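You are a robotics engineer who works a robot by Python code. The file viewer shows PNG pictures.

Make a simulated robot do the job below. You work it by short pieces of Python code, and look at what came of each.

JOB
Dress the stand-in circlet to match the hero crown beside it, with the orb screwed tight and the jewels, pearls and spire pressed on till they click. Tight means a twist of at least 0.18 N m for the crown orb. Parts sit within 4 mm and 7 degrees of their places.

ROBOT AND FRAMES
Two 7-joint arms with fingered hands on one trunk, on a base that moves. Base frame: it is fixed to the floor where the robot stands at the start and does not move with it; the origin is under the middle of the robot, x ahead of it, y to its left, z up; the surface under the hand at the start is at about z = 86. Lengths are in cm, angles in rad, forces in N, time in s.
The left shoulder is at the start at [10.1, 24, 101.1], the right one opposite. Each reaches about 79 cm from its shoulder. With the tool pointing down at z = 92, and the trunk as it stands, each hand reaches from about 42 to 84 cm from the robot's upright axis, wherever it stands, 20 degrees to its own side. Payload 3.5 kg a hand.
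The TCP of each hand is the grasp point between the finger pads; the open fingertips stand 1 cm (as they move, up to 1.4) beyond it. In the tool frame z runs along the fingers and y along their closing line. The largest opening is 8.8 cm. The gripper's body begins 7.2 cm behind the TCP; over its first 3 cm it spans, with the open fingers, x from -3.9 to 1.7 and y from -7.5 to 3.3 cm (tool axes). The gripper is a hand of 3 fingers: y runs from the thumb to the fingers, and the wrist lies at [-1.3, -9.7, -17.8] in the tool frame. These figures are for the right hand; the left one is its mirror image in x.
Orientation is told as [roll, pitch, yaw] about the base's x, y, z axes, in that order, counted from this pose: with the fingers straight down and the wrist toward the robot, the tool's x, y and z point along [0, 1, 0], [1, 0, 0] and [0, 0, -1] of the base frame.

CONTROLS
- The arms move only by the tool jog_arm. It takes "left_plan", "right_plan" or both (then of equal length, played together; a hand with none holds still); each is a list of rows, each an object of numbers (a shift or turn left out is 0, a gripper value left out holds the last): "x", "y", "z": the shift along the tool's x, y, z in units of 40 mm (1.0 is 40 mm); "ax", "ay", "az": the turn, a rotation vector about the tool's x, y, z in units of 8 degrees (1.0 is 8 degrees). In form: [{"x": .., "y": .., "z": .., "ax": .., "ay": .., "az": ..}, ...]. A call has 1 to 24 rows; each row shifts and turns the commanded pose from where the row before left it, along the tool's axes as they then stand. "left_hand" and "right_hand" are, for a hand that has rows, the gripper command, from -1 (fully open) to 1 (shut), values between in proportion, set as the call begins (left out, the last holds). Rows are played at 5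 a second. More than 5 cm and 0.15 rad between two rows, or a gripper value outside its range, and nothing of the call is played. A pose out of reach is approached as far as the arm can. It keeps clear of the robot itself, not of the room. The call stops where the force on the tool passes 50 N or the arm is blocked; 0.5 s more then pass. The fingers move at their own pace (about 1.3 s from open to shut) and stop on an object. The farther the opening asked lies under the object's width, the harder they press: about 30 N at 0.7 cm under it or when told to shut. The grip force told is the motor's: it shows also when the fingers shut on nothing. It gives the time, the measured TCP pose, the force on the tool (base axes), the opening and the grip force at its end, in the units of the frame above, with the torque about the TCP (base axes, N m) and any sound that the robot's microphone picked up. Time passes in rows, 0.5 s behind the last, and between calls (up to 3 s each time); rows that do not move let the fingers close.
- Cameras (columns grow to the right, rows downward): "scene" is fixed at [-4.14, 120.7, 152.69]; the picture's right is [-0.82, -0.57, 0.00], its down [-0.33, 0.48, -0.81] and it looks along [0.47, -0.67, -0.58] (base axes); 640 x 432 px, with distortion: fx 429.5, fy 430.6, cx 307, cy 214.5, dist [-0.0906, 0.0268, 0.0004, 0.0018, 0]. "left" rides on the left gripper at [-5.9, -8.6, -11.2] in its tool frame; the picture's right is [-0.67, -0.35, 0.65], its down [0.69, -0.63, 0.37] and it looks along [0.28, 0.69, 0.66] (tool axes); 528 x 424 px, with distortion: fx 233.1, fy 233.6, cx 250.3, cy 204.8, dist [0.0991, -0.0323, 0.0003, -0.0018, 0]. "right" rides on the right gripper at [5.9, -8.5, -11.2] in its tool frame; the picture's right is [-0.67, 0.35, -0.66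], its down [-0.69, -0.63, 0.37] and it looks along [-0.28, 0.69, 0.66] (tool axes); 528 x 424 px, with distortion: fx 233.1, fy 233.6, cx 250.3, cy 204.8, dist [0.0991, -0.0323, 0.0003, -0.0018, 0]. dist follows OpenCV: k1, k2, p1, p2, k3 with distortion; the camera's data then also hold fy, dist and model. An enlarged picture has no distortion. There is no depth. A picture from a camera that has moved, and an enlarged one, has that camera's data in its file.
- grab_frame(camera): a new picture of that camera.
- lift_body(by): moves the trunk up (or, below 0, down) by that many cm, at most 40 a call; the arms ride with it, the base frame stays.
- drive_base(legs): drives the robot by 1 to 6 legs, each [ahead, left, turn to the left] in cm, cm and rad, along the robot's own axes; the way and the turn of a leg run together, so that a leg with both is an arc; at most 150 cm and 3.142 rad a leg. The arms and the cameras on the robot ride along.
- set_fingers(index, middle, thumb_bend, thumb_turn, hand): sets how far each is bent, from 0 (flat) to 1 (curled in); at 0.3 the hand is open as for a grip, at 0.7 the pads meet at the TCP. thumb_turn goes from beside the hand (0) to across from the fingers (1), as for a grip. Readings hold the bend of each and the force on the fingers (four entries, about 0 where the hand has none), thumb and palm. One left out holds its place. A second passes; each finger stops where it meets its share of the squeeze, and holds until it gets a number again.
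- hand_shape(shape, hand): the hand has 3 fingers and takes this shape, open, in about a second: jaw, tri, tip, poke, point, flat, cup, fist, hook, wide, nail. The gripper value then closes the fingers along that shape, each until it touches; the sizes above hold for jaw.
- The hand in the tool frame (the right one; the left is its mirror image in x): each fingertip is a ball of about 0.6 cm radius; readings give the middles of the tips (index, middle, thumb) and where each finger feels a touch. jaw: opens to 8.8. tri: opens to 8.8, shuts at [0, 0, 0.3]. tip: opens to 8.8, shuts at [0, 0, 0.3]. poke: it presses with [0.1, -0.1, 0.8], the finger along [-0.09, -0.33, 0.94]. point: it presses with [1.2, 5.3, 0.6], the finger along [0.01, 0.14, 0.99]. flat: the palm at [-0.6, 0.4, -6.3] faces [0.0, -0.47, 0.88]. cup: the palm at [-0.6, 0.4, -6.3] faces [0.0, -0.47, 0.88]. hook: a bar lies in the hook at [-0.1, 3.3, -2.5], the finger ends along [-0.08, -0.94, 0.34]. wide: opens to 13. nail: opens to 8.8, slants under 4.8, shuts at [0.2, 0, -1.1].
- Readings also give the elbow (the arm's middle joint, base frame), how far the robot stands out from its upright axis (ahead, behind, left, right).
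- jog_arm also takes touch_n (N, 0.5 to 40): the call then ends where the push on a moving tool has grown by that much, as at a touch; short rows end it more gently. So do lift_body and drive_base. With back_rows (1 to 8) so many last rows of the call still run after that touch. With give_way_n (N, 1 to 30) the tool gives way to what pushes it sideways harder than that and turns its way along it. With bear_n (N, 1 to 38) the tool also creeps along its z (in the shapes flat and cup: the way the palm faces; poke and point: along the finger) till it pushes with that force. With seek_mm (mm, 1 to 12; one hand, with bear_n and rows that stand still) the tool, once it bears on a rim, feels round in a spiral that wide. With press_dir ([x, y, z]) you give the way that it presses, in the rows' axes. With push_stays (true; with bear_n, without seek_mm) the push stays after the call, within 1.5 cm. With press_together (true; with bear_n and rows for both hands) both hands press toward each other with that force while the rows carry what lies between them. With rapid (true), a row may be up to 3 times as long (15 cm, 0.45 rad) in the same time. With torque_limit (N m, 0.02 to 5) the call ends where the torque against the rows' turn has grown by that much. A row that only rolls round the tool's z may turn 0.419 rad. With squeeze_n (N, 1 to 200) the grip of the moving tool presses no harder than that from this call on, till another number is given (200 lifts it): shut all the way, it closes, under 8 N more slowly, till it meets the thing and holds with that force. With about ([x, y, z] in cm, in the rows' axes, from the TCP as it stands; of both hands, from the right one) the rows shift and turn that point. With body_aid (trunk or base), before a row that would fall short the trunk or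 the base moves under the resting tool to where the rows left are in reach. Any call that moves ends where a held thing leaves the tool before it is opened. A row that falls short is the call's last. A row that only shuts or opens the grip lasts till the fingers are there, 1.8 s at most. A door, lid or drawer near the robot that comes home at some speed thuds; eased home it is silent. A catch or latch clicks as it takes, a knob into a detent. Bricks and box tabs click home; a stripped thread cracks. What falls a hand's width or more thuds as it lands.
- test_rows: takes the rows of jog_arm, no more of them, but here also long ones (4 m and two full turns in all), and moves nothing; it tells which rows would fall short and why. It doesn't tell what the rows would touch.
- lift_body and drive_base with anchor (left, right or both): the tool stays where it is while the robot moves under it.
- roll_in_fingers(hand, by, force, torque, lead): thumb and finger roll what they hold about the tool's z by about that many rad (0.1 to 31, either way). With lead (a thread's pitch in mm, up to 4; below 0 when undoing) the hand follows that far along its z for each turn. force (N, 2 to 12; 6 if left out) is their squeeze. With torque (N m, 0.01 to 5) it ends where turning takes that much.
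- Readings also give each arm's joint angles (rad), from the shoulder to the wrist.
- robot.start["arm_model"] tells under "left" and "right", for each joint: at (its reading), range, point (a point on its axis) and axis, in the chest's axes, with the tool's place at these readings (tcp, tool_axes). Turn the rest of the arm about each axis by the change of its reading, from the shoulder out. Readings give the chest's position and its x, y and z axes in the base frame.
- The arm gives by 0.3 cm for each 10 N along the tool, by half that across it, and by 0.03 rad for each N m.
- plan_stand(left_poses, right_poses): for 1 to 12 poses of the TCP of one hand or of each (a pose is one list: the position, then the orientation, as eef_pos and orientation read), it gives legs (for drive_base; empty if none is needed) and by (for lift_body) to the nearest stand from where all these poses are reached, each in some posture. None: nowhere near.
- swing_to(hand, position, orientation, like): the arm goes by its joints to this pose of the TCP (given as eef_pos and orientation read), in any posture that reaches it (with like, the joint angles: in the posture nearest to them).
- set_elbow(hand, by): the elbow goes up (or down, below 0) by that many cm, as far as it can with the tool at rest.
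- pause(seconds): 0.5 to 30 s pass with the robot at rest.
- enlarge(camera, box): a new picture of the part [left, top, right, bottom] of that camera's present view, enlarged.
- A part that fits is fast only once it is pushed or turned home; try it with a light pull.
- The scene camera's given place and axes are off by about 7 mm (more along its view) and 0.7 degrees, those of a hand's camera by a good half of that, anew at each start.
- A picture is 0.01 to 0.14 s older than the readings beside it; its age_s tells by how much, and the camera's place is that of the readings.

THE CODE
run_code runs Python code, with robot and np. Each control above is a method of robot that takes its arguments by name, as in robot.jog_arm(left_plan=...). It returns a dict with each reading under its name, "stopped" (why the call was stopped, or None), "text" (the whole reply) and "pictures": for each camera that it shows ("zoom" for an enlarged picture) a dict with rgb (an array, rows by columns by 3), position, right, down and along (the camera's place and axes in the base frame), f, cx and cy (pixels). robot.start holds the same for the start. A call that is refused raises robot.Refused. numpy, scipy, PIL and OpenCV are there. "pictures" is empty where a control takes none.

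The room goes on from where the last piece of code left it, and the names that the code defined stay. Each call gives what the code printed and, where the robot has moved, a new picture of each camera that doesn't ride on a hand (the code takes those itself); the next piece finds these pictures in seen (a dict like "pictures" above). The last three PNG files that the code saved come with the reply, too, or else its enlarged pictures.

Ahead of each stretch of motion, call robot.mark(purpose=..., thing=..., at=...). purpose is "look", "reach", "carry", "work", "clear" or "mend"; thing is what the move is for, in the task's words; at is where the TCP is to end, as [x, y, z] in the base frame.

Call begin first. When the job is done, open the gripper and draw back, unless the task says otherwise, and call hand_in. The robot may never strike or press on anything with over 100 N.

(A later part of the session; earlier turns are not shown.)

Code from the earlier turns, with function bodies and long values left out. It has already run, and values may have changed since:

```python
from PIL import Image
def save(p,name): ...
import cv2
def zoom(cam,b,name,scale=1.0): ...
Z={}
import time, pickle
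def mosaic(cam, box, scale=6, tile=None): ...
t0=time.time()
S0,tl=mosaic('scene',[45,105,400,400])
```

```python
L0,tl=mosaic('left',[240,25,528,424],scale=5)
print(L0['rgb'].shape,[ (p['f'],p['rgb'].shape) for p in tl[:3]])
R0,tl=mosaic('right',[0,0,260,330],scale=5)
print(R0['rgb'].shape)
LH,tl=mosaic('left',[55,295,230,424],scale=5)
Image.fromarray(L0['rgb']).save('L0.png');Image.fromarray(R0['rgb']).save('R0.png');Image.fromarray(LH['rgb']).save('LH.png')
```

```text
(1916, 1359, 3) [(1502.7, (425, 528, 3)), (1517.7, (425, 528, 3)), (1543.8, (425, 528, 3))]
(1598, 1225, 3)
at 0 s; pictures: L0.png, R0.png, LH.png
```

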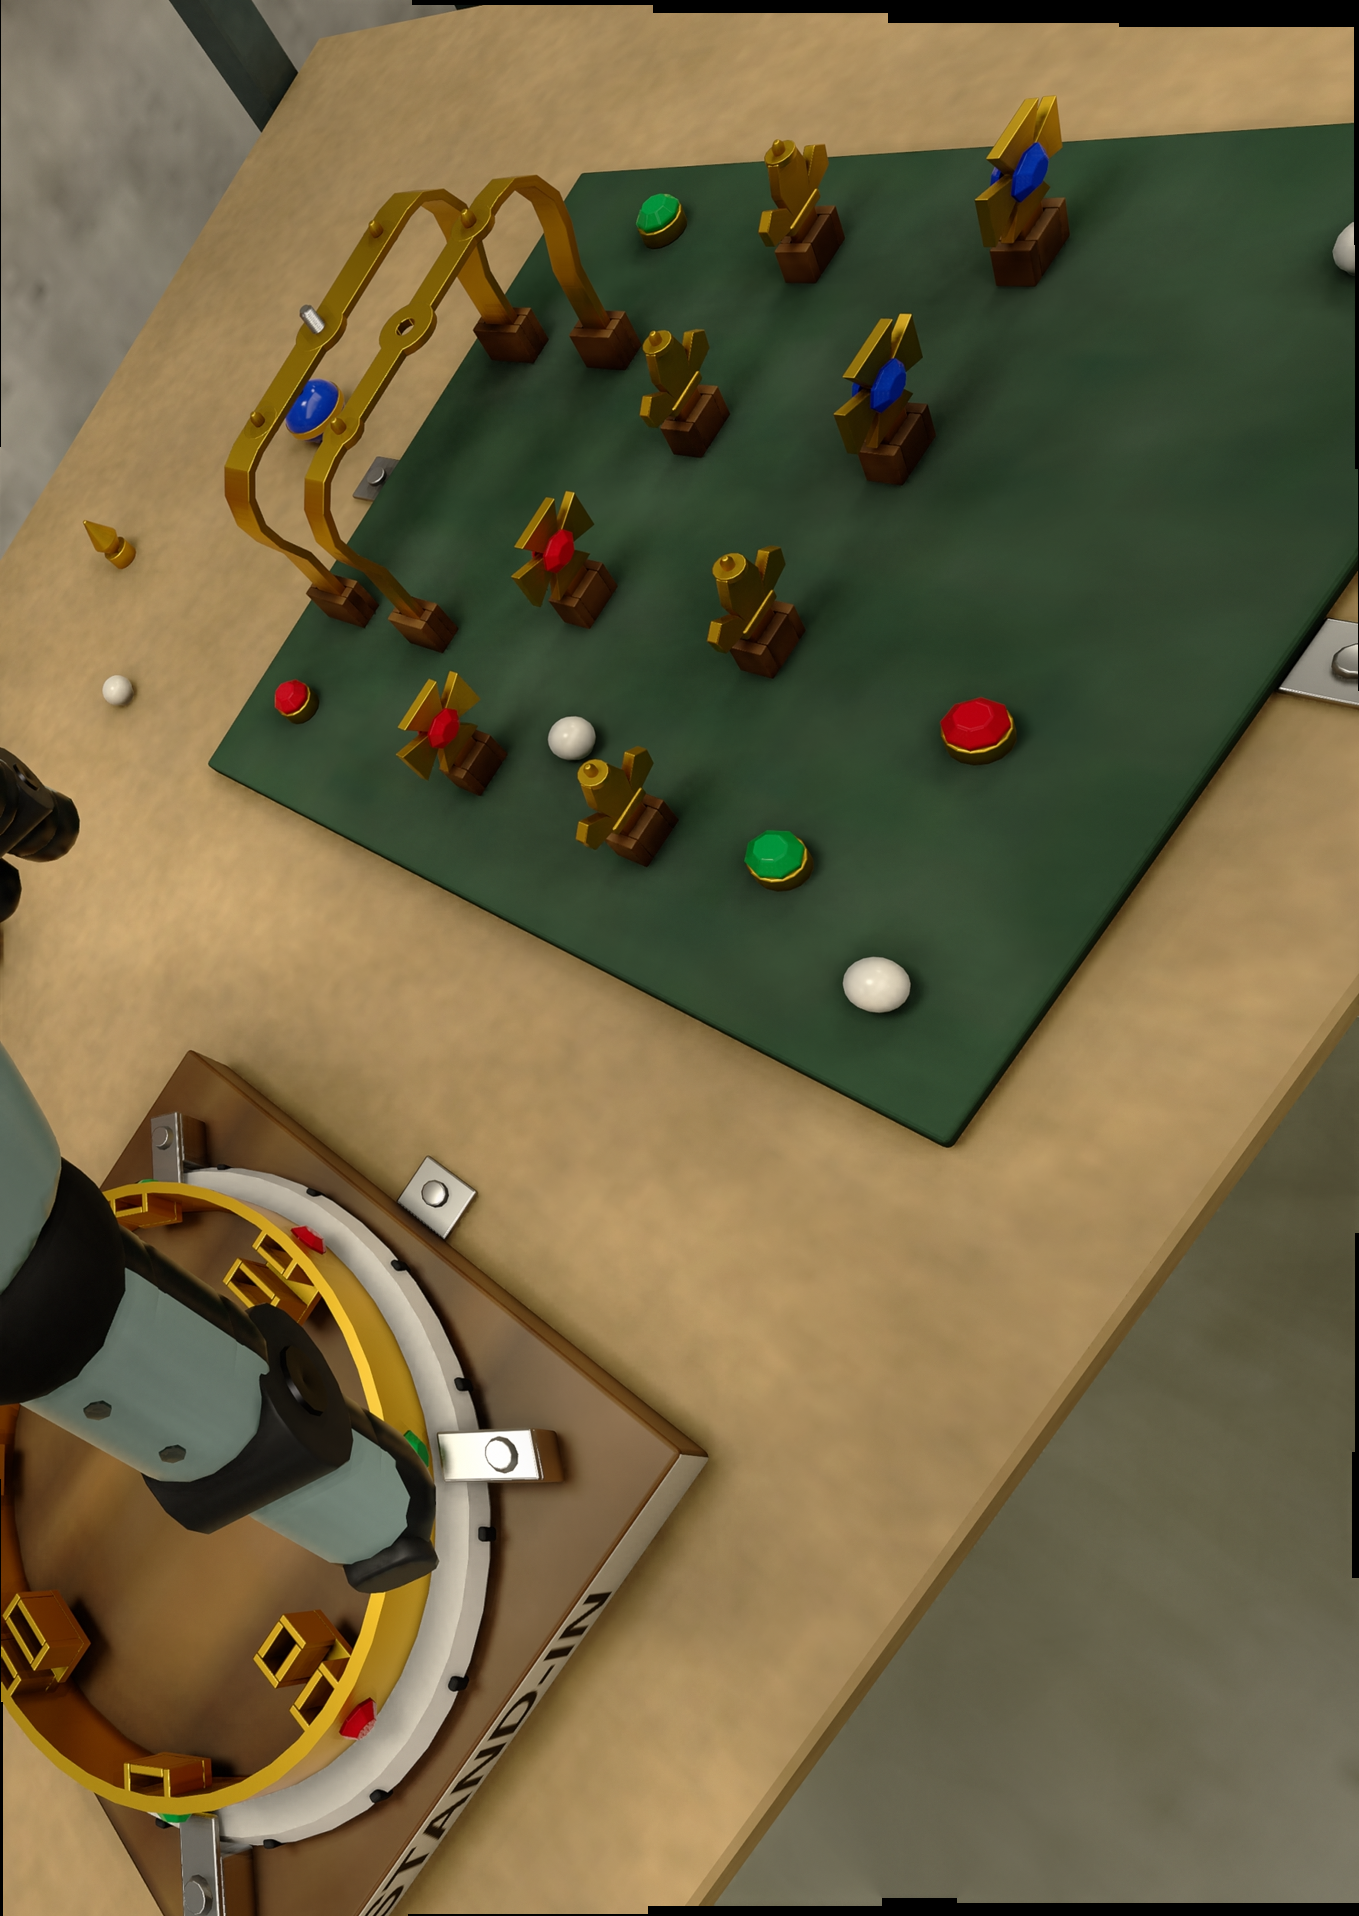

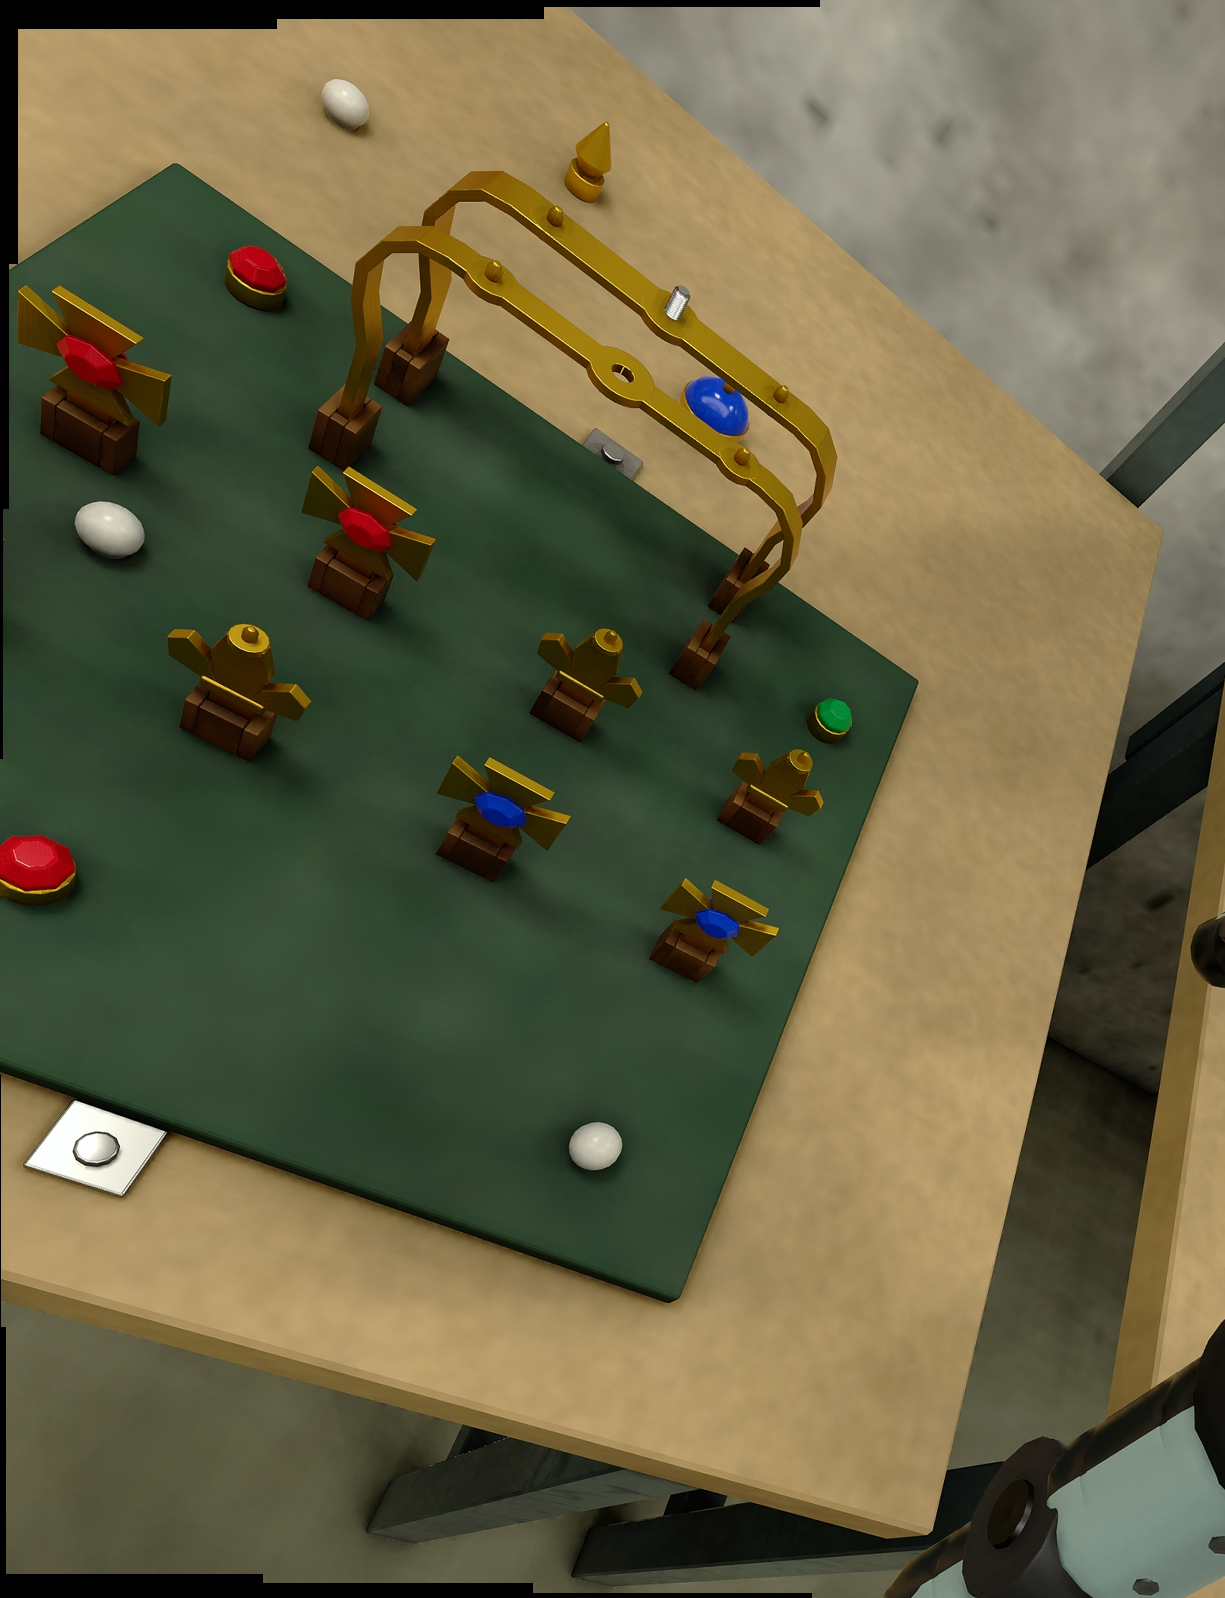

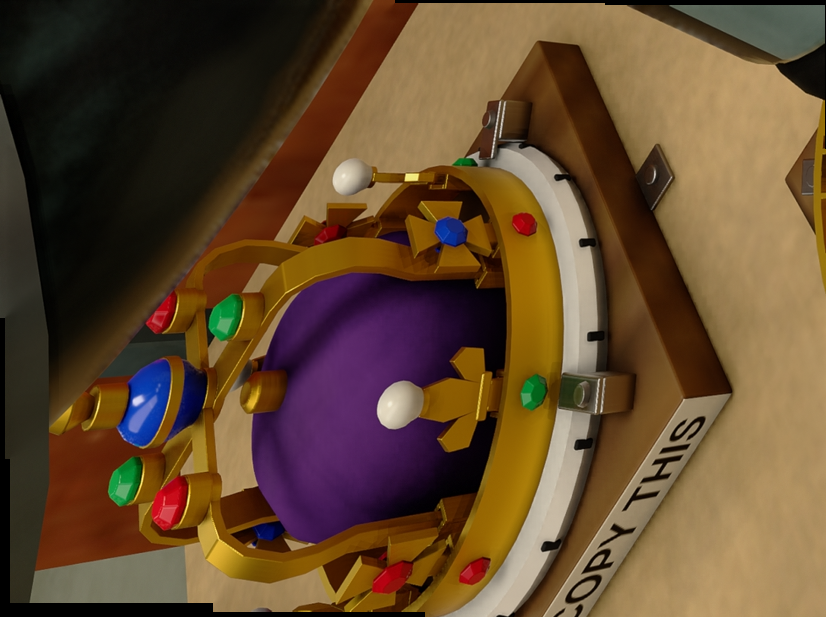

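```python
from scipy.spatial.transform import Rotation as Rot
from scipy.optimize import least_squares
def sheet(items,name,half=24,mag=5,cols=6):
    """items: list of (label,pic,u,v)"""
    n=len(items); rows=(n+cols-1)//cols; s=2*half*mag
    out=np.zeros((rows*s,min(cols,n)*s,3),np.uint8)
    for i,(lab,p,u,v) in enumerate(items):
        M=np.array([[mag,0,s/2-mag*u],[0,mag,s/2-mag*v]],float)
        im=cv2.warpAffine(p['rgb'],M,(s,s),flags=cv2.INTER_CUBIC)
        im=(255*(im/255.)**0.7).astype(np.uint8)
        c=s//2
        for k in range(-half//5*5,half,5):
            if k==0: continue
            cv2.circle(im,(c+k*mag,c),1,(0,255,255),-1); cv2.circle(im,(c,c+k*mag),1,(0,255,255),-1)
        cv2.circle(im,(c,c),2,(255,0,255),-1)
        cv2.putText(im,lab,(3,14),cv2.FONT_HERSHEY_SIMPLEX,0.5,(255,255,255),1)
        cv2.rectangle(im,(0,0),(s-1,s-1),(0,0,0),1)
        out[i//cols*s:(i//cols+1)*s,i%cols*s:(i%cols+1)*s]=im
    Image.fromarray(out).save(name)
k=2220/2100
obsS={'pA':(1108,435),'pB':(1616,444),'pC':(1850,526),'pD':(1940,296),'spire':(1048,298),'stud':(1421,135),
'w1':(1391,179),'w2':(1449,113),'n1':(1480,183),'n2':(1535,117),'hole':(1508,159),
'f1':(1689,389),'f2':(1729,317),'f3':(1634,233),'f4':(1672,175),
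'jr1':(1355,414),'jr2':(1853,423),'jg1':(1775,471),'orb':(1280,249),
'bolt1':(1990,430),'sb_nr':(1766,670),'sb_nl':(1660,917),'sb_fl':(1253,830),'sbolt_l':(1416,1039),
'tray_fl':(1262,475),'tray_nl':(1905,590),'tray_nr':(2015,284),'sb_c_nr':(1847,689),'tab_fr':(1146,86)}
obsS={n:(u*k,v*k) for n,(u,v) in obsS.items()}
obsL={'pA':(118,690),'pB':(572,738),'pC':(877,984),'spire':(85,522),'stud':(307,312),'w1':(254,415),'w2':(374,224),'n1':(335,422),'n2':(466,213),'hole':(405,325),
'f1':(590,767),'f2':(725,559),'f3':(655,336),'f4':(779,143),'jr1':(290,691),'jr2':(978,715),'jg1':(775,847),'jg2':(657,207),
'bolt2':(377,476),'sb_nr':(502,1455),'sb_nl':(195,1895),'sb_fr':(161,1137),'sbolt_r':(434,1194),
'tray_fl':(209,764),'tray_nl':(948,1143),'tray_fr':(582,174),'sb_c_nr':(681,1455),'tab_fr':(319,39),'sb_c_fr':(191,1051)}
obsR={'pA':(345,104),'pB':(110,529),'pD':(595,1146),'spire':(606,123),'stud':(682,291),'w1':(557,209),'w2':(784,388),'n1':(495,264),'n2':(744,451),'hole':(622,372),
'f2':(251,630),'f3':(613,634),'f4':(804,756),'jr1':(256,260),'jr2':(32,852),'jg2':(836,712),'bolt1':(96,1148),'bolt2':(613,452),
'tray_fl':(175,164),'tray_nr':(677,1298),'tray_fr':(918,681),'tab_fr':(1162,532)}
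sheet([(n,S0,*uv) for n,uv in obsS.items()],'a.png')
sheet([(n,L0,*uv) for n,uv in obsL.items()],'b.png')
sheet([(n,R0,*uv) for n,uv in obsR.items()],'c.png')
```

```text
at 0 s; pictures: a.png, b.png, c.png
```

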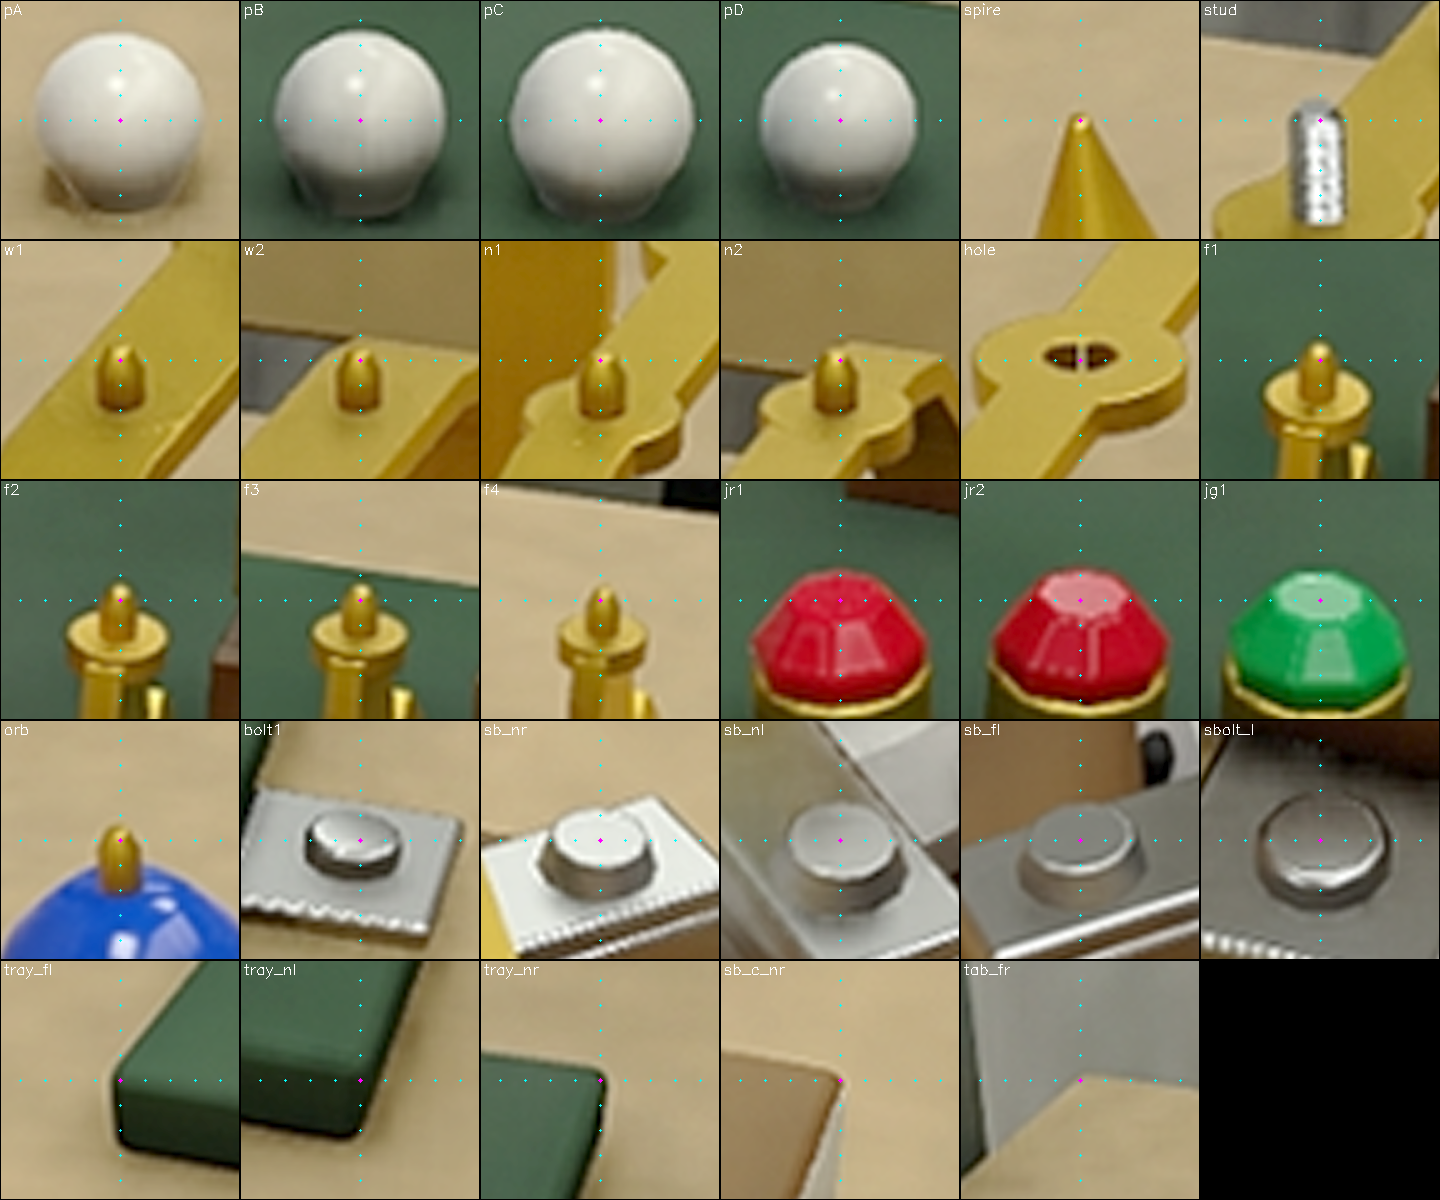

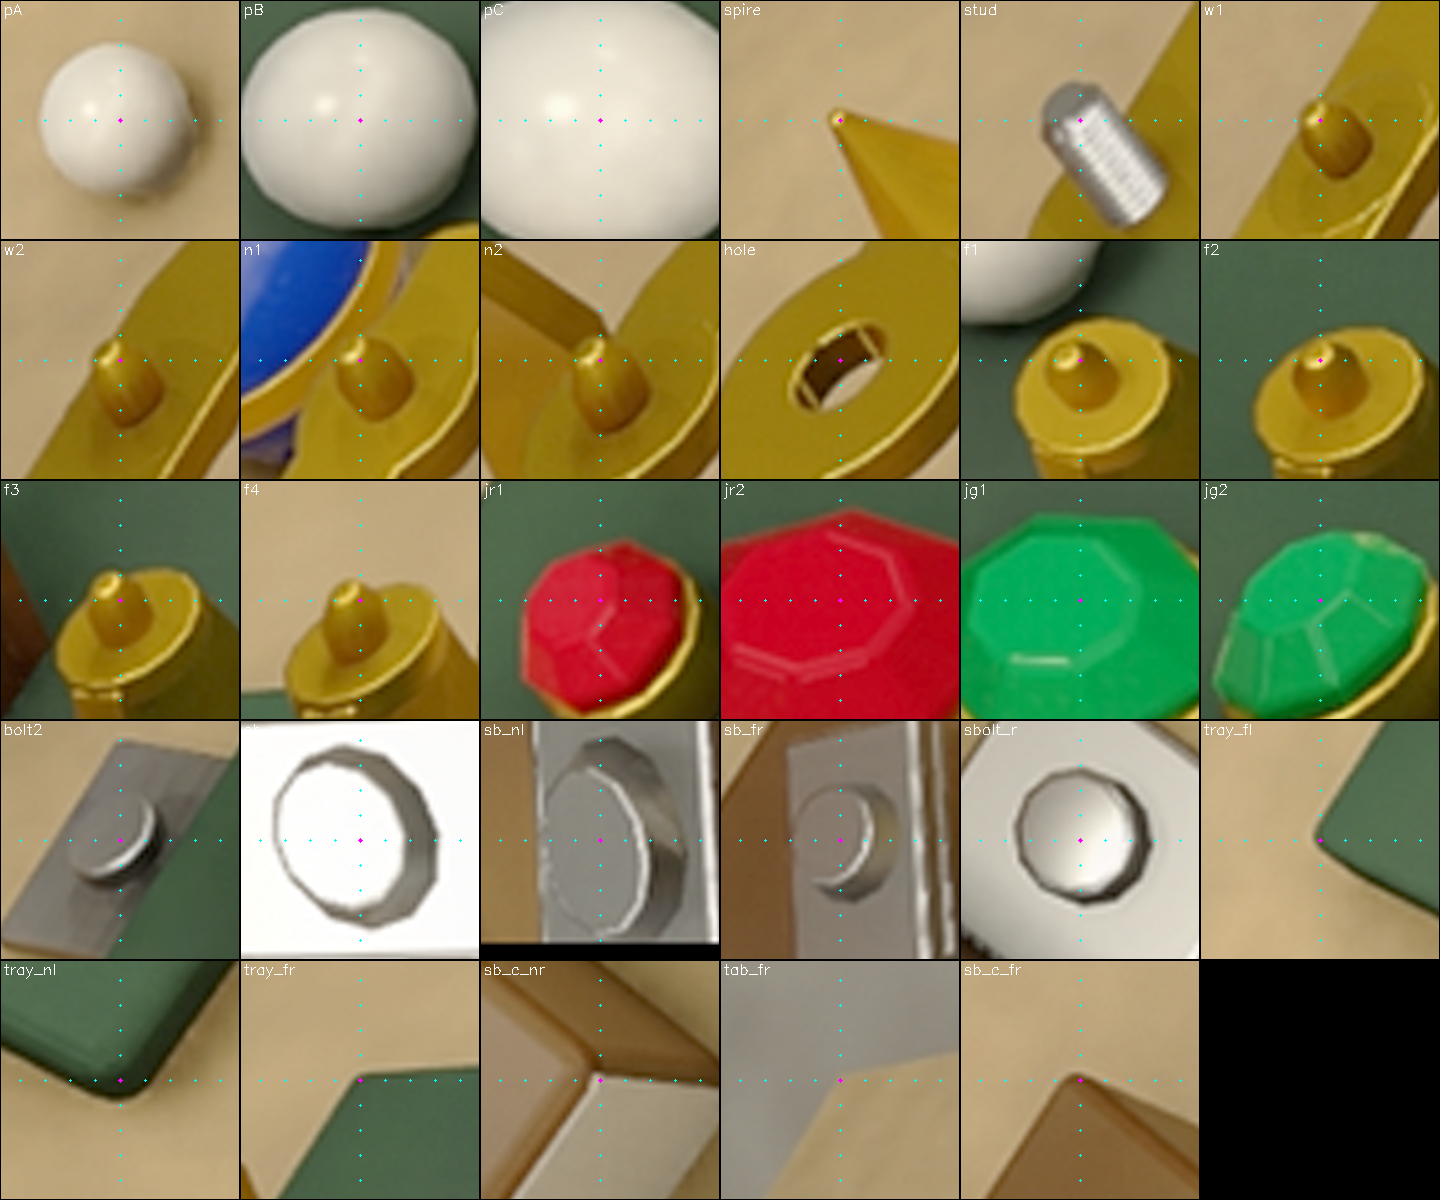

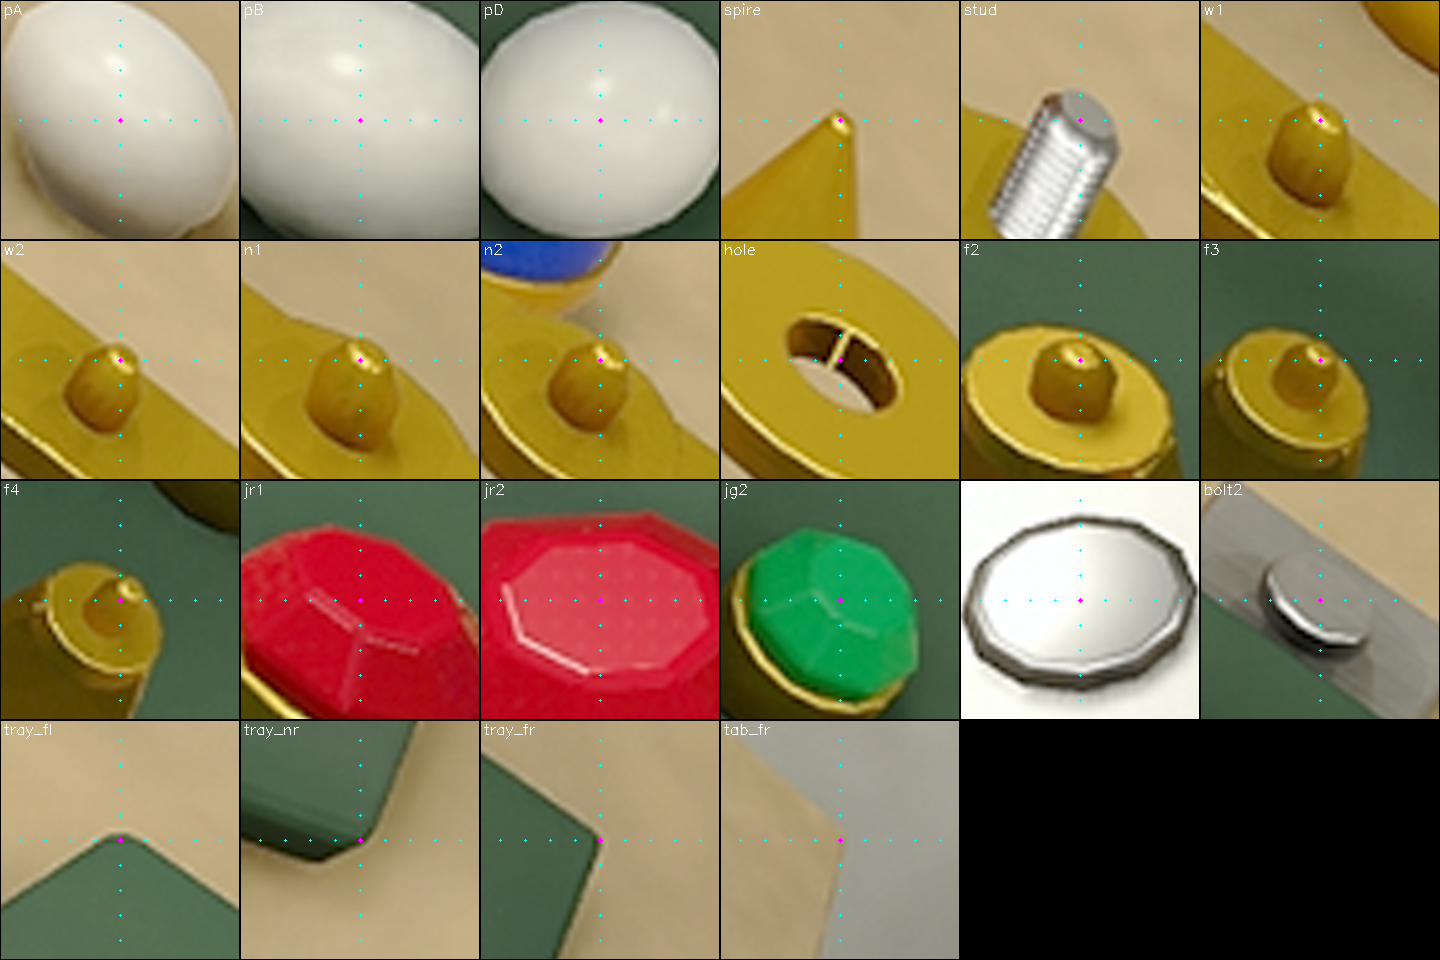

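```python
cS={'pA':(-.2,-.6),'pB':(0,-1.2),'pC':(.4,-.2),'pD':(-.4,0),'spire':(0,-1),'stud':(-1,-2.4),'w1':(.4,-2.2),'w2':(.2,-2),'n1':(.8,-1.2),'n2':(-.2,-2),'hole':(.2,-.8),'f1':(-.2,-2.8),'f2':(.2,-2.6),'f3':(.4,-2.6),'f4':(.8,-2.2),'jr1':(0,-1.2),'jr2':(.4,-1.4),'jg1':(0,-1.2),'orb':(0,-2.2),'bolt1':(-1.2,-.8),'sb_nr':(-.4,-.6),'sb_nl':(.4,.2),'sb_fl':(.2,-.6),'sbolt_l':(.6,-.4),'tab_fr':(0,-1)}
cL={'pA':(-.8,-.4),'pB':(-.4,-.2),'spire':(-.6,-.6),'stud':(-2.6,-3.4),'w1':(-1,-1.6),'w2':(-2.4,-1.6),'n1':(-1.4,-2.4),'n2':(-1.4,-2.4),'hole':(-.4,1.2),'f1':(-2.6,-1.2),'f2':(-.4,-1.2),'f3':(-2.4,-3),'f4':(-2.6,-1.6),'jr1':(-5,-1),'jr2':(-6.4,.4),'jg1':(-5,.2),'jg2':(-3.4,-3.6),'bolt2':(-1.8,-.4),'sb_nr':(-4,-1),'sb_nl':(-1.6,2),'sb_fr':(-1.6,-.8),'sbolt_r':(-.8,-1.2),'tab_fr':(-.5,-1),'sb_c_nr':(-1.5,-2)}
cR={'spire':(-.2,-.4),'stud':(1.2,-.6),'w1':(.4,-.8),'w2':(.2,-.4),'n1':(.4,-1),'n2':(1.4,-.8),'hole':(.6,.6),'f2':(-1,-1.6),'f3':(-.6,-1),'f4':(1.4,-2.4),'jr1':(4,-.6),'jr2':(1,1.4),'jg2':(3.6,-2.4),'bolt1':(.6,-1),'bolt2':(0,-.4),'tab_fr':(.5,-2)}
def addc(o,c): return {n:(u+c.get(n,(0,0))[0],v+c.get(n,(0,0))[1]) for n,(u,v) in o.items()}
oS,oL,oR=addc(obsS,cS),addc(obsL,cL),addc(obsR,cR)
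def sphere_fit(p,u,v,rad=50):
    # white blob on green: cone fit -> centre direction, half angle
    im=p['rgb'].astype(float); x0,y0=int(u)-rad,int(v)-rad
    c=im[y0:y0+2*rad,x0:x0+2*rad]
    m=((c[...,0]>0.85*c[...,1])&(c[...,2]>0.8*c[...,0])&(c[...,0]>70)).astype(np.uint8)
    n,lab=cv2.connectedComponents(m); m=(lab==lab[rad,rad]).astype(np.uint8)
    cn=max(cv2.findContours(m,cv2.RETR_EXTERNAL,cv2.CHAIN_APPROX_NONE)[0],key=len)[:,0,:]+[x0,y0]
    d=np.c_[(cn[:,0]-p['cx'])/p['f'],(cn[:,1]-p['cy'])/p['f'],np.ones(len(cn))]; d/=np.linalg.norm(d,axis=1)[:,None]
    def res(x):
        a=np.array([x[0],x[1],1]);a/=np.linalg.norm(a); return (np.arccos(d@a)-x[2])*p['f']
    s=least_squares(res,[(u-p['cx'])/p['f'],(v-p['cy'])/p['f'],0.015],loss='cauchy',f_scale=0.5)
    return s.x[0]*p['f']+p['cx'],s.x[1]*p['f']+p['cy'],s.x[2]
for nm,p,o in [('L',L0,oL),('R',R0,oR)]:
    for n in ['pA','pB','pC','pD']:
        if n in o:
            r=sphere_fit(p,*o[n]); print(nm,n,o[n],np.round(r,4)); o[n]=r[:2]
CAL={c:np.zeros(6) for c in ['scene','left','right']}
def campose(p,cal=None,dv=None):
    cal=CAL[p['cam']] if cal is None else cal
    R=np.c_[p['right'],p['down'],p['along']]
    U,_,Vt=np.linalg.svd(R); R=U@Vt
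    C=np.array(p['position'])+R@cal[3:]
    R=R@Rot.from_rotvec(cal[:3]).as_matrix()
    dv=p.get('dv') if dv is None else dv
    if dv is not None:
        C=C+dv[3:]; R=Rot.from_rotvec(dv[:3]).as_matrix()@R
    return C,R
def proj(p,X,cal=None,dv=None):
    C,R=campose(p,cal,dv); x=(np.asarray(X,float)-C)@R
    return np.stack([x[...,0]/x[...,2]*p['f']+p['cx'],x[...,1]/x[...,2]*p['f']+p['cy']],-1)
def ray(p,u,v):
    C,R=campose(p); d=R@np.array([(u-p['cx'])/p['f'],(v-p['cy'])/p['f'],1]); return C,d/np.linalg.norm(d)
def onz(p,u,v,z):
    C,d=ray(p,u,v); return C+d*(z-C[2])/d[2]
def tri(obs):
    A=np.zeros((3,3));b=np.zeros(3)
    for p,u,v in obs:
        C,d=ray(p,u,v); M=np.eye(3)-np.outer(d,d); A+=M;b+=M@C
    X=np.linalg.solve(A,b)
    s=least_squares(lambda X:np.concatenate([proj(p,X)-[u,v] for p,u,v in obs]),X)
    return s.x,np.round(s.fun,1)
VIEWS={'S0':(S0,oS),'L0':(L0,oL),'R0':(R0,oR)}
LEVEL=[['pB','pC','pD'],['f1','f2','f3','f4'],['w1','w2'],['n1','n2'],['jr1','jr2','jg1','jg2'],['sb_nr','sb_nl','sb_fl','sb_fr'],['bolt1','bolt2','sbolt_l','sbolt_r']]
LOOSE={'tray_fl':3,'tray_nl':6,'tray_nr':4,'tray_fr':3,'tab_fr':2,'sb_c_nr':2,'sb_c_fr':3}
PT={}
def BA(verbose=True,extra=None,sv=(0.001,0.03)):
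    names=sorted({n for p,o in VIEWS.values() for n in o})
    cnt={n:sum(n in o for p,o in VIEWS.values()) for n in names}
    lev={n for g in LEVEL for n in g}
    names=[n for n in names if cnt[n]>1 or n in lev]
    X0=[]
    for n in names:
        ob=[(p,*o[n]) for p,o in VIEWS.values() if n in o]
        X0.append(PT[n] if n in PT else (tri(ob)[0] if len(ob)>1 else onz(*ob[0],88)))
    cams=['scene','left','right']; vn=[k for k in VIEWS if VIEWS[k][0]['cam']!='scene']
    idx={n:i for i,n in enumerate(names)}
    def unpack(x):
        return {c:x[6*i:6*i+6] for i,c in enumerate(cams)},{k:x[18+6*i:24+6*i] for i,k in enumerate(vn)},x[18+6*len(vn):].reshape(-1,3)
    def res(x,show=False):
        cal,dv,X=unpack(x); r=[]
        for k,(p,o) in VIEWS.items():
            ns=[n for n in o if n in idx]
            e=proj(p,X[[idx[n] for n in ns]],cal[p['cam']],dv.get(k,np.zeros(6)))-np.array([o[n] for n in ns])
            if show: print(k,'rms %.2f'%np.sqrt((e**2).mean()),{n:tuple(np.round(ee,1)) for n,ee in zip(ns,e) if np.hypot(*ee)>1.5})
            r.append((e/np.array([LOOSE.get(n,0.7)*p.get('sig',1) for n in ns])[:,None]).ravel())
        for g in LEVEL:
            z=np.array([X[idx[n],2] for n in g if n in idx]); r.append((z-z.mean())/0.02)
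        r.append(cal['scene']/np.array([.007]*3+[.4,.4,.7]))
        for c in cams[1:]: r.append(cal[c]/np.array([.004]*3+[.25,.25,.35]))
        for k in vn: r.append(dv[k]/np.array([sv[0]]*3+[sv[1]]*3))
        if extra: r.append(extra(cal,dv,{n:X[idx[n]] for n in names}))
        return np.concatenate(r)
    x0=np.r_[np.concatenate([CAL[c] for c in cams]),np.concatenate([VIEWS[k][0].get('dv',np.zeros(6)) for k in vn]),np.ravel(X0)]
    s=least_squares(res,x0,loss='soft_l1',f_scale=2,x_scale='jac')
    cal,dv,X=unpack(s.x)
    for c in cams: CAL[c]=cal[c].copy()
    for k in vn: VIEWS[k][0]['dv']=dv[k].copy()
    cov=np.linalg.pinv(s.jac.T@s.jac); sd=np.sqrt(np.diag(cov))[18+6*len(vn):].reshape(-1,3)
    for n in names: PT[n]=X[idx[n]].copy()
    res(s.x,True)
    print({c:np.round(CAL[c],4) for c in cams})
    if verbose:
        for n in names: print(n,np.round(PT[n],2),np.round(sd[idx[n]],2))
    return s
np.set_printoptions(suppress=True,linewidth=200,legacy='1.25')
s=BA()
```

```text
L pA (117.2, 689.6) [1.134964e+02 6.868835e+02 8.800000e-03]
L pB (571.6, 737.8) [5.706897e+02 7.370402e+02 1.640000e-02]
L pC (877, 984) [8.755889e+02 9.839735e+02 1.900000e-02]
R pA (345, 104) [3.447904e+02 9.782640e+01 9.000000e-03]
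R pB (110, 529) [1.099871e+02 5.275292e+02 1.500000e-02]
R pD (595, 1146) [5.9536570e+02 1.1455856e+03 1.7800000e-02]
S0 rms 0.45 {'pA': (-0.7, -2.7)}
L0 rms 0.34 {'pA': (0.8, 2.1)}
R0 rms 0.20 {}
{'scene': array([-0.0008,  0.0015, -0.0047,  0.5764, -0.2982, -0.3613]), 'left': array([-0.0013, -0.0031,  0.0043, -0.3543,  0.0866,  0.2941]), 'right': array([-0.0046,  0.0093, -0.0017, -0.012 ,  0.1987,  0.3541])}
bolt1 [41.56 14.11 86.62] [0.26 0.23 0.35]
bolt2 [76.27 25.05 86.61] [0.41 0.25 0.36]
f1 [51.   29.67 93.3 ] [0.28 0.21 0.32]
f2 [53.39 22.05 93.3 ] [0.29 0.22 0.32]
f3 [62.93 16.66 93.3 ] [0.34 0.24 0.32]
f4 [65.32  9.04 93.3 ] [0.35 0.26 0.32]
hole [67.49 22.28 98.5 ] [0.35 0.23 0.3 ]
jg1 [46.99 27.55 88.79] [0.27 0.21 0.34]
jg2 [72.81  9.81 88.79] [0.39 0.27 0.34]
jr1 [67.92 35.4  88.79] [0.36 0.24 0.34]
jr2 [46.15 21.   88.79] [0.27 0.21 0.34]
n1 [66.09 26.57 99.09] [0.34 0.23 0.3 ]
n2 [68.78 17.97 99.1 ] [0.36 0.24 0.3 ]
pA [79.33 42.35 87.09] [0.42 0.26 0.36]
pB [55.88 28.81 87.94] [0.31 0.22 0.35]
pC [41.94 28.64 87.93] [0.26 0.21 0.35]
pD [49.93  4.17 87.93] [0.29 0.26 0.35]
sb_c_nr [34.66 41.94 88.97] [0.25 0.23 0.35]
sb_fl [47.61 66.69 91.46] [0.29 0.31 0.33]
sb_fr [52.6  50.78 91.46] [0.3  0.25 0.33]
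sb_nl [31.68 61.73 91.46] [0.25 0.28 0.33]
sb_nr [36.68 45.78 91.46] [0.25 0.23 0.33]
sbolt_l [38.37 68.34 86.62] [0.27 0.31 0.36]
sbolt_r [45.94 44.12 86.62] [0.27 0.23 0.36]
spire [88.33 37.12 90.12] [0.46 0.27 0.35]
stud [72.24 23.77 99.26] [0.37 0.24 0.3 ]
tab_fr [111.48   4.91  86.12] [0.67 0.36 0.4 ]
tray_fl [69.9  40.76 86.97] [0.39 0.26 0.37]
tray_fr [80.14  8.49 86.94] [0.58 0.31 0.49]
tray_nl [37.66 30.61 86.81] [0.3  0.27 0.51]
tray_nr [47.88 -1.66 86.87] [0.33 0.33 0.46]
w1 [70.85 28.06 98.67] [0.36 0.23 0.3 ]
w2 [73.55 19.49 98.68] [0.38 0.24 0.3 ]
at 0 s; pictures: none, as the robot has not moved
```

```python
oL['pA']=(117.2,689.6); oR['pA']=(345.0,103.5); LOOSE['pA']=1.5
s=BA(False); print(PT['pA'])
def mkW():
    global C0,TH,RW
    C0=np.mean([PT[n] for n in ['sb_fl','sb_fr','sb_nl','sb_nr']],0); C0[2]=0
    d=PT['sb_fl']+PT['sb_fr']-PT['sb_nl']-PT['sb_nr']; e=PT['sb_fl']+PT['sb_nl']-PT['sb_fr']-PT['sb_nr']
    TH=(np.arctan2(d[1],d[0])+np.arctan2(-e[0],e[1]))/2
    RW=Rot.from_euler('z',TH).as_matrix()
    print('C0',C0,'TH',np.degrees(TH))
def W2B(w): return np.asarray(w,float)@RW.T+C0
def B2W(b): return (np.asarray(b,float)-C0)@RW
mkW()
for n in PT: print(n,np.round(B2W(PT[n]),2))
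def crop(p,box,name,mag=3,step=20,pts=None,lines=None,gamma=0.7):
    l,t,r,b=[int(x) for x in box]
    M=np.array([[mag,0,-mag*l],[0,mag,-mag*t]],float)
    im=cv2.warpAffine(p['rgb'],M,(int((r-l)*mag),int((b-t)*mag)),flags=cv2.INTER_CUBIC)
    im=(255*(im/255.)**gamma).astype(np.uint8)
    if step:
        for x in range((l//step+1)*step,r,step):
            cv2.line(im,(int((x-l)*mag),0),(int((x-l)*mag),8),(0,255,255),1); cv2.putText(im,str(x),(int((x-l)*mag)-14,20),0,0.36,(0,255,255),1)
        for y in range((t//step+1)*step,b,step):
            cv2.line(im,(0,int((y-t)*mag)),(8,int((y-t)*mag)),(0,255,255),1); cv2.putText(im,str(y),(10,int((y-t)*mag)+4),0,0.36,(0,255,255),1)
    f=lambda X:tuple(np.round((proj(p,X)-[l,t])*mag*16).astype(int))
    for X in (pts if pts is not None else []): cv2.circle(im,f(X),32,(255,0,255),-1,cv2.LINE_AA,4)
    for L in (lines or []):
        for a,b_ in zip(L[:-1],L[1:]): cv2.line(im,f(a),f(b_),(0,255,255),1,cv2.LINE_AA,4)
    if name: Image.fromarray(im).save(name)
    return im
def rect(p,O,U,V,ur,vr,ppc=60,grid=1.0,gamma=0.7,name=None):
    """rectify picture p on plane O+u*U+v*V (base frame); u to right, v up"""
    us=np.arange(ur[0],ur[1],1/ppc); vs=np.arange(vr[1],vr[0],-1/ppc)
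    X=np.asarray(O,float)+us[None,:,None]*np.asarray(U,float)+vs[:,None,None]*np.asarray(V,float)
    q=proj(p,X).astype(np.float32)
    im=cv2.remap(p['rgb'],q[...,0],q[...,1],cv2.INTER_CUBIC)
    im=(255*(im/255.)**gamma).astype(np.uint8)
    if grid:
        gu=np.arange(np.ceil(ur[0]/grid)*grid,ur[1],grid); gv=np.arange(np.ceil(vr[0]/grid)*grid,vr[1],grid)
        for a in gu:
            for b in gv: cv2.circle(im,(int(round((a-ur[0])*ppc)),int(round((vr[1]-b)*ppc))),1,(0,255,255),-1)
        for a in gu: cv2.putText(im,'%g'%round(a,2),(int((a-ur[0])*ppc)-8,12),0,0.38,(255,255,255),1)
        for b in gv: cv2.putText(im,'%g'%round(b,2),(2,int((vr[1]-b)*ppc)+4),0,0.38,(255,255,255),1)
    if name: Image.fromarray(im).save(name)
    return im
crop(S0,[1350,595,1880,930],'a.png',mag=3)
crop(L0,[0,1560,420,1840],'b.png',mag=3)
crop(L0,[90,1160,360,1340],'c.png',mag=4)
```

```text
S0 rms 0.25 {}
L0 rms 0.18 {}
R0 rms 0.22 {}
{'scene': array([-0.0004,  0.0022, -0.0056,  0.5174, -0.2792, -0.2962]), 'left': array([-0.0014, -0.0041,  0.0046, -0.3488,  0.0968,  0.2627]), 'right': array([-0.0039,  0.0081, -0.0012, -0.0022,  0.198 ,  0.3546])}
[79.2668579  42.33562787 86.9655303 ]
C0 [42.11311339 56.27094476  0.        ] TH 17.440835362325984
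bolt1 [-13.17 -40.    86.7 ]
bolt2 [ 23.18 -39.95  86.7 ]
f1 [  0.49 -28.    93.36]
f2 [  0.49 -35.98  93.36]
f3 [  7.96 -43.97  93.35]
f4 [  7.96 -51.94  93.36]
hole [ 14.   -39.98  98.55]
jg1 [ -3.97 -28.81  88.86]
jg2 [ 15.32 -53.43  88.86]
jr1 [ 18.33 -27.58  88.86]
jr2 [ -6.73 -34.81  88.86]
n1 [ 13.94 -35.47  99.14]
n2 [ 13.93 -44.47  99.15]
pA [ 31.27 -24.43  86.97]
pB [  4.87 -30.27  88.02]
pC [ -8.46 -26.26  88.  ]
pD [ -8.17 -51.98  88.01]
sb_c_nr [-11.42 -11.41  89.03]
sb_fl [ 8.32  8.33 91.52]
sb_fr [ 8.34 -8.34 91.52]
sb_nl [-8.33  8.36 91.52]
sb_nr [-8.34 -8.35 91.52]
sbolt_l [ 0.   12.69 86.7 ]
sbolt_r [ -0.01 -12.71  86.7 ]
spire [ 38.29 -32.05  90.19]
stud [ 18.97 -39.98  99.31]
tab_fr [ 50.68 -69.65  86.2 ]
tray_fl [ 21.81 -23.06  87.05]
tray_fr [ 21.91 -56.88  87.01]
tray_nl [-11.95 -23.1   86.89]
tray_nr [-11.87 -56.9   86.98]
w1 [ 18.94 -35.47  98.72]
w2 [ 18.94 -44.45  98.73]
at 0 s; pictures: a.png, b.png, c.png
```

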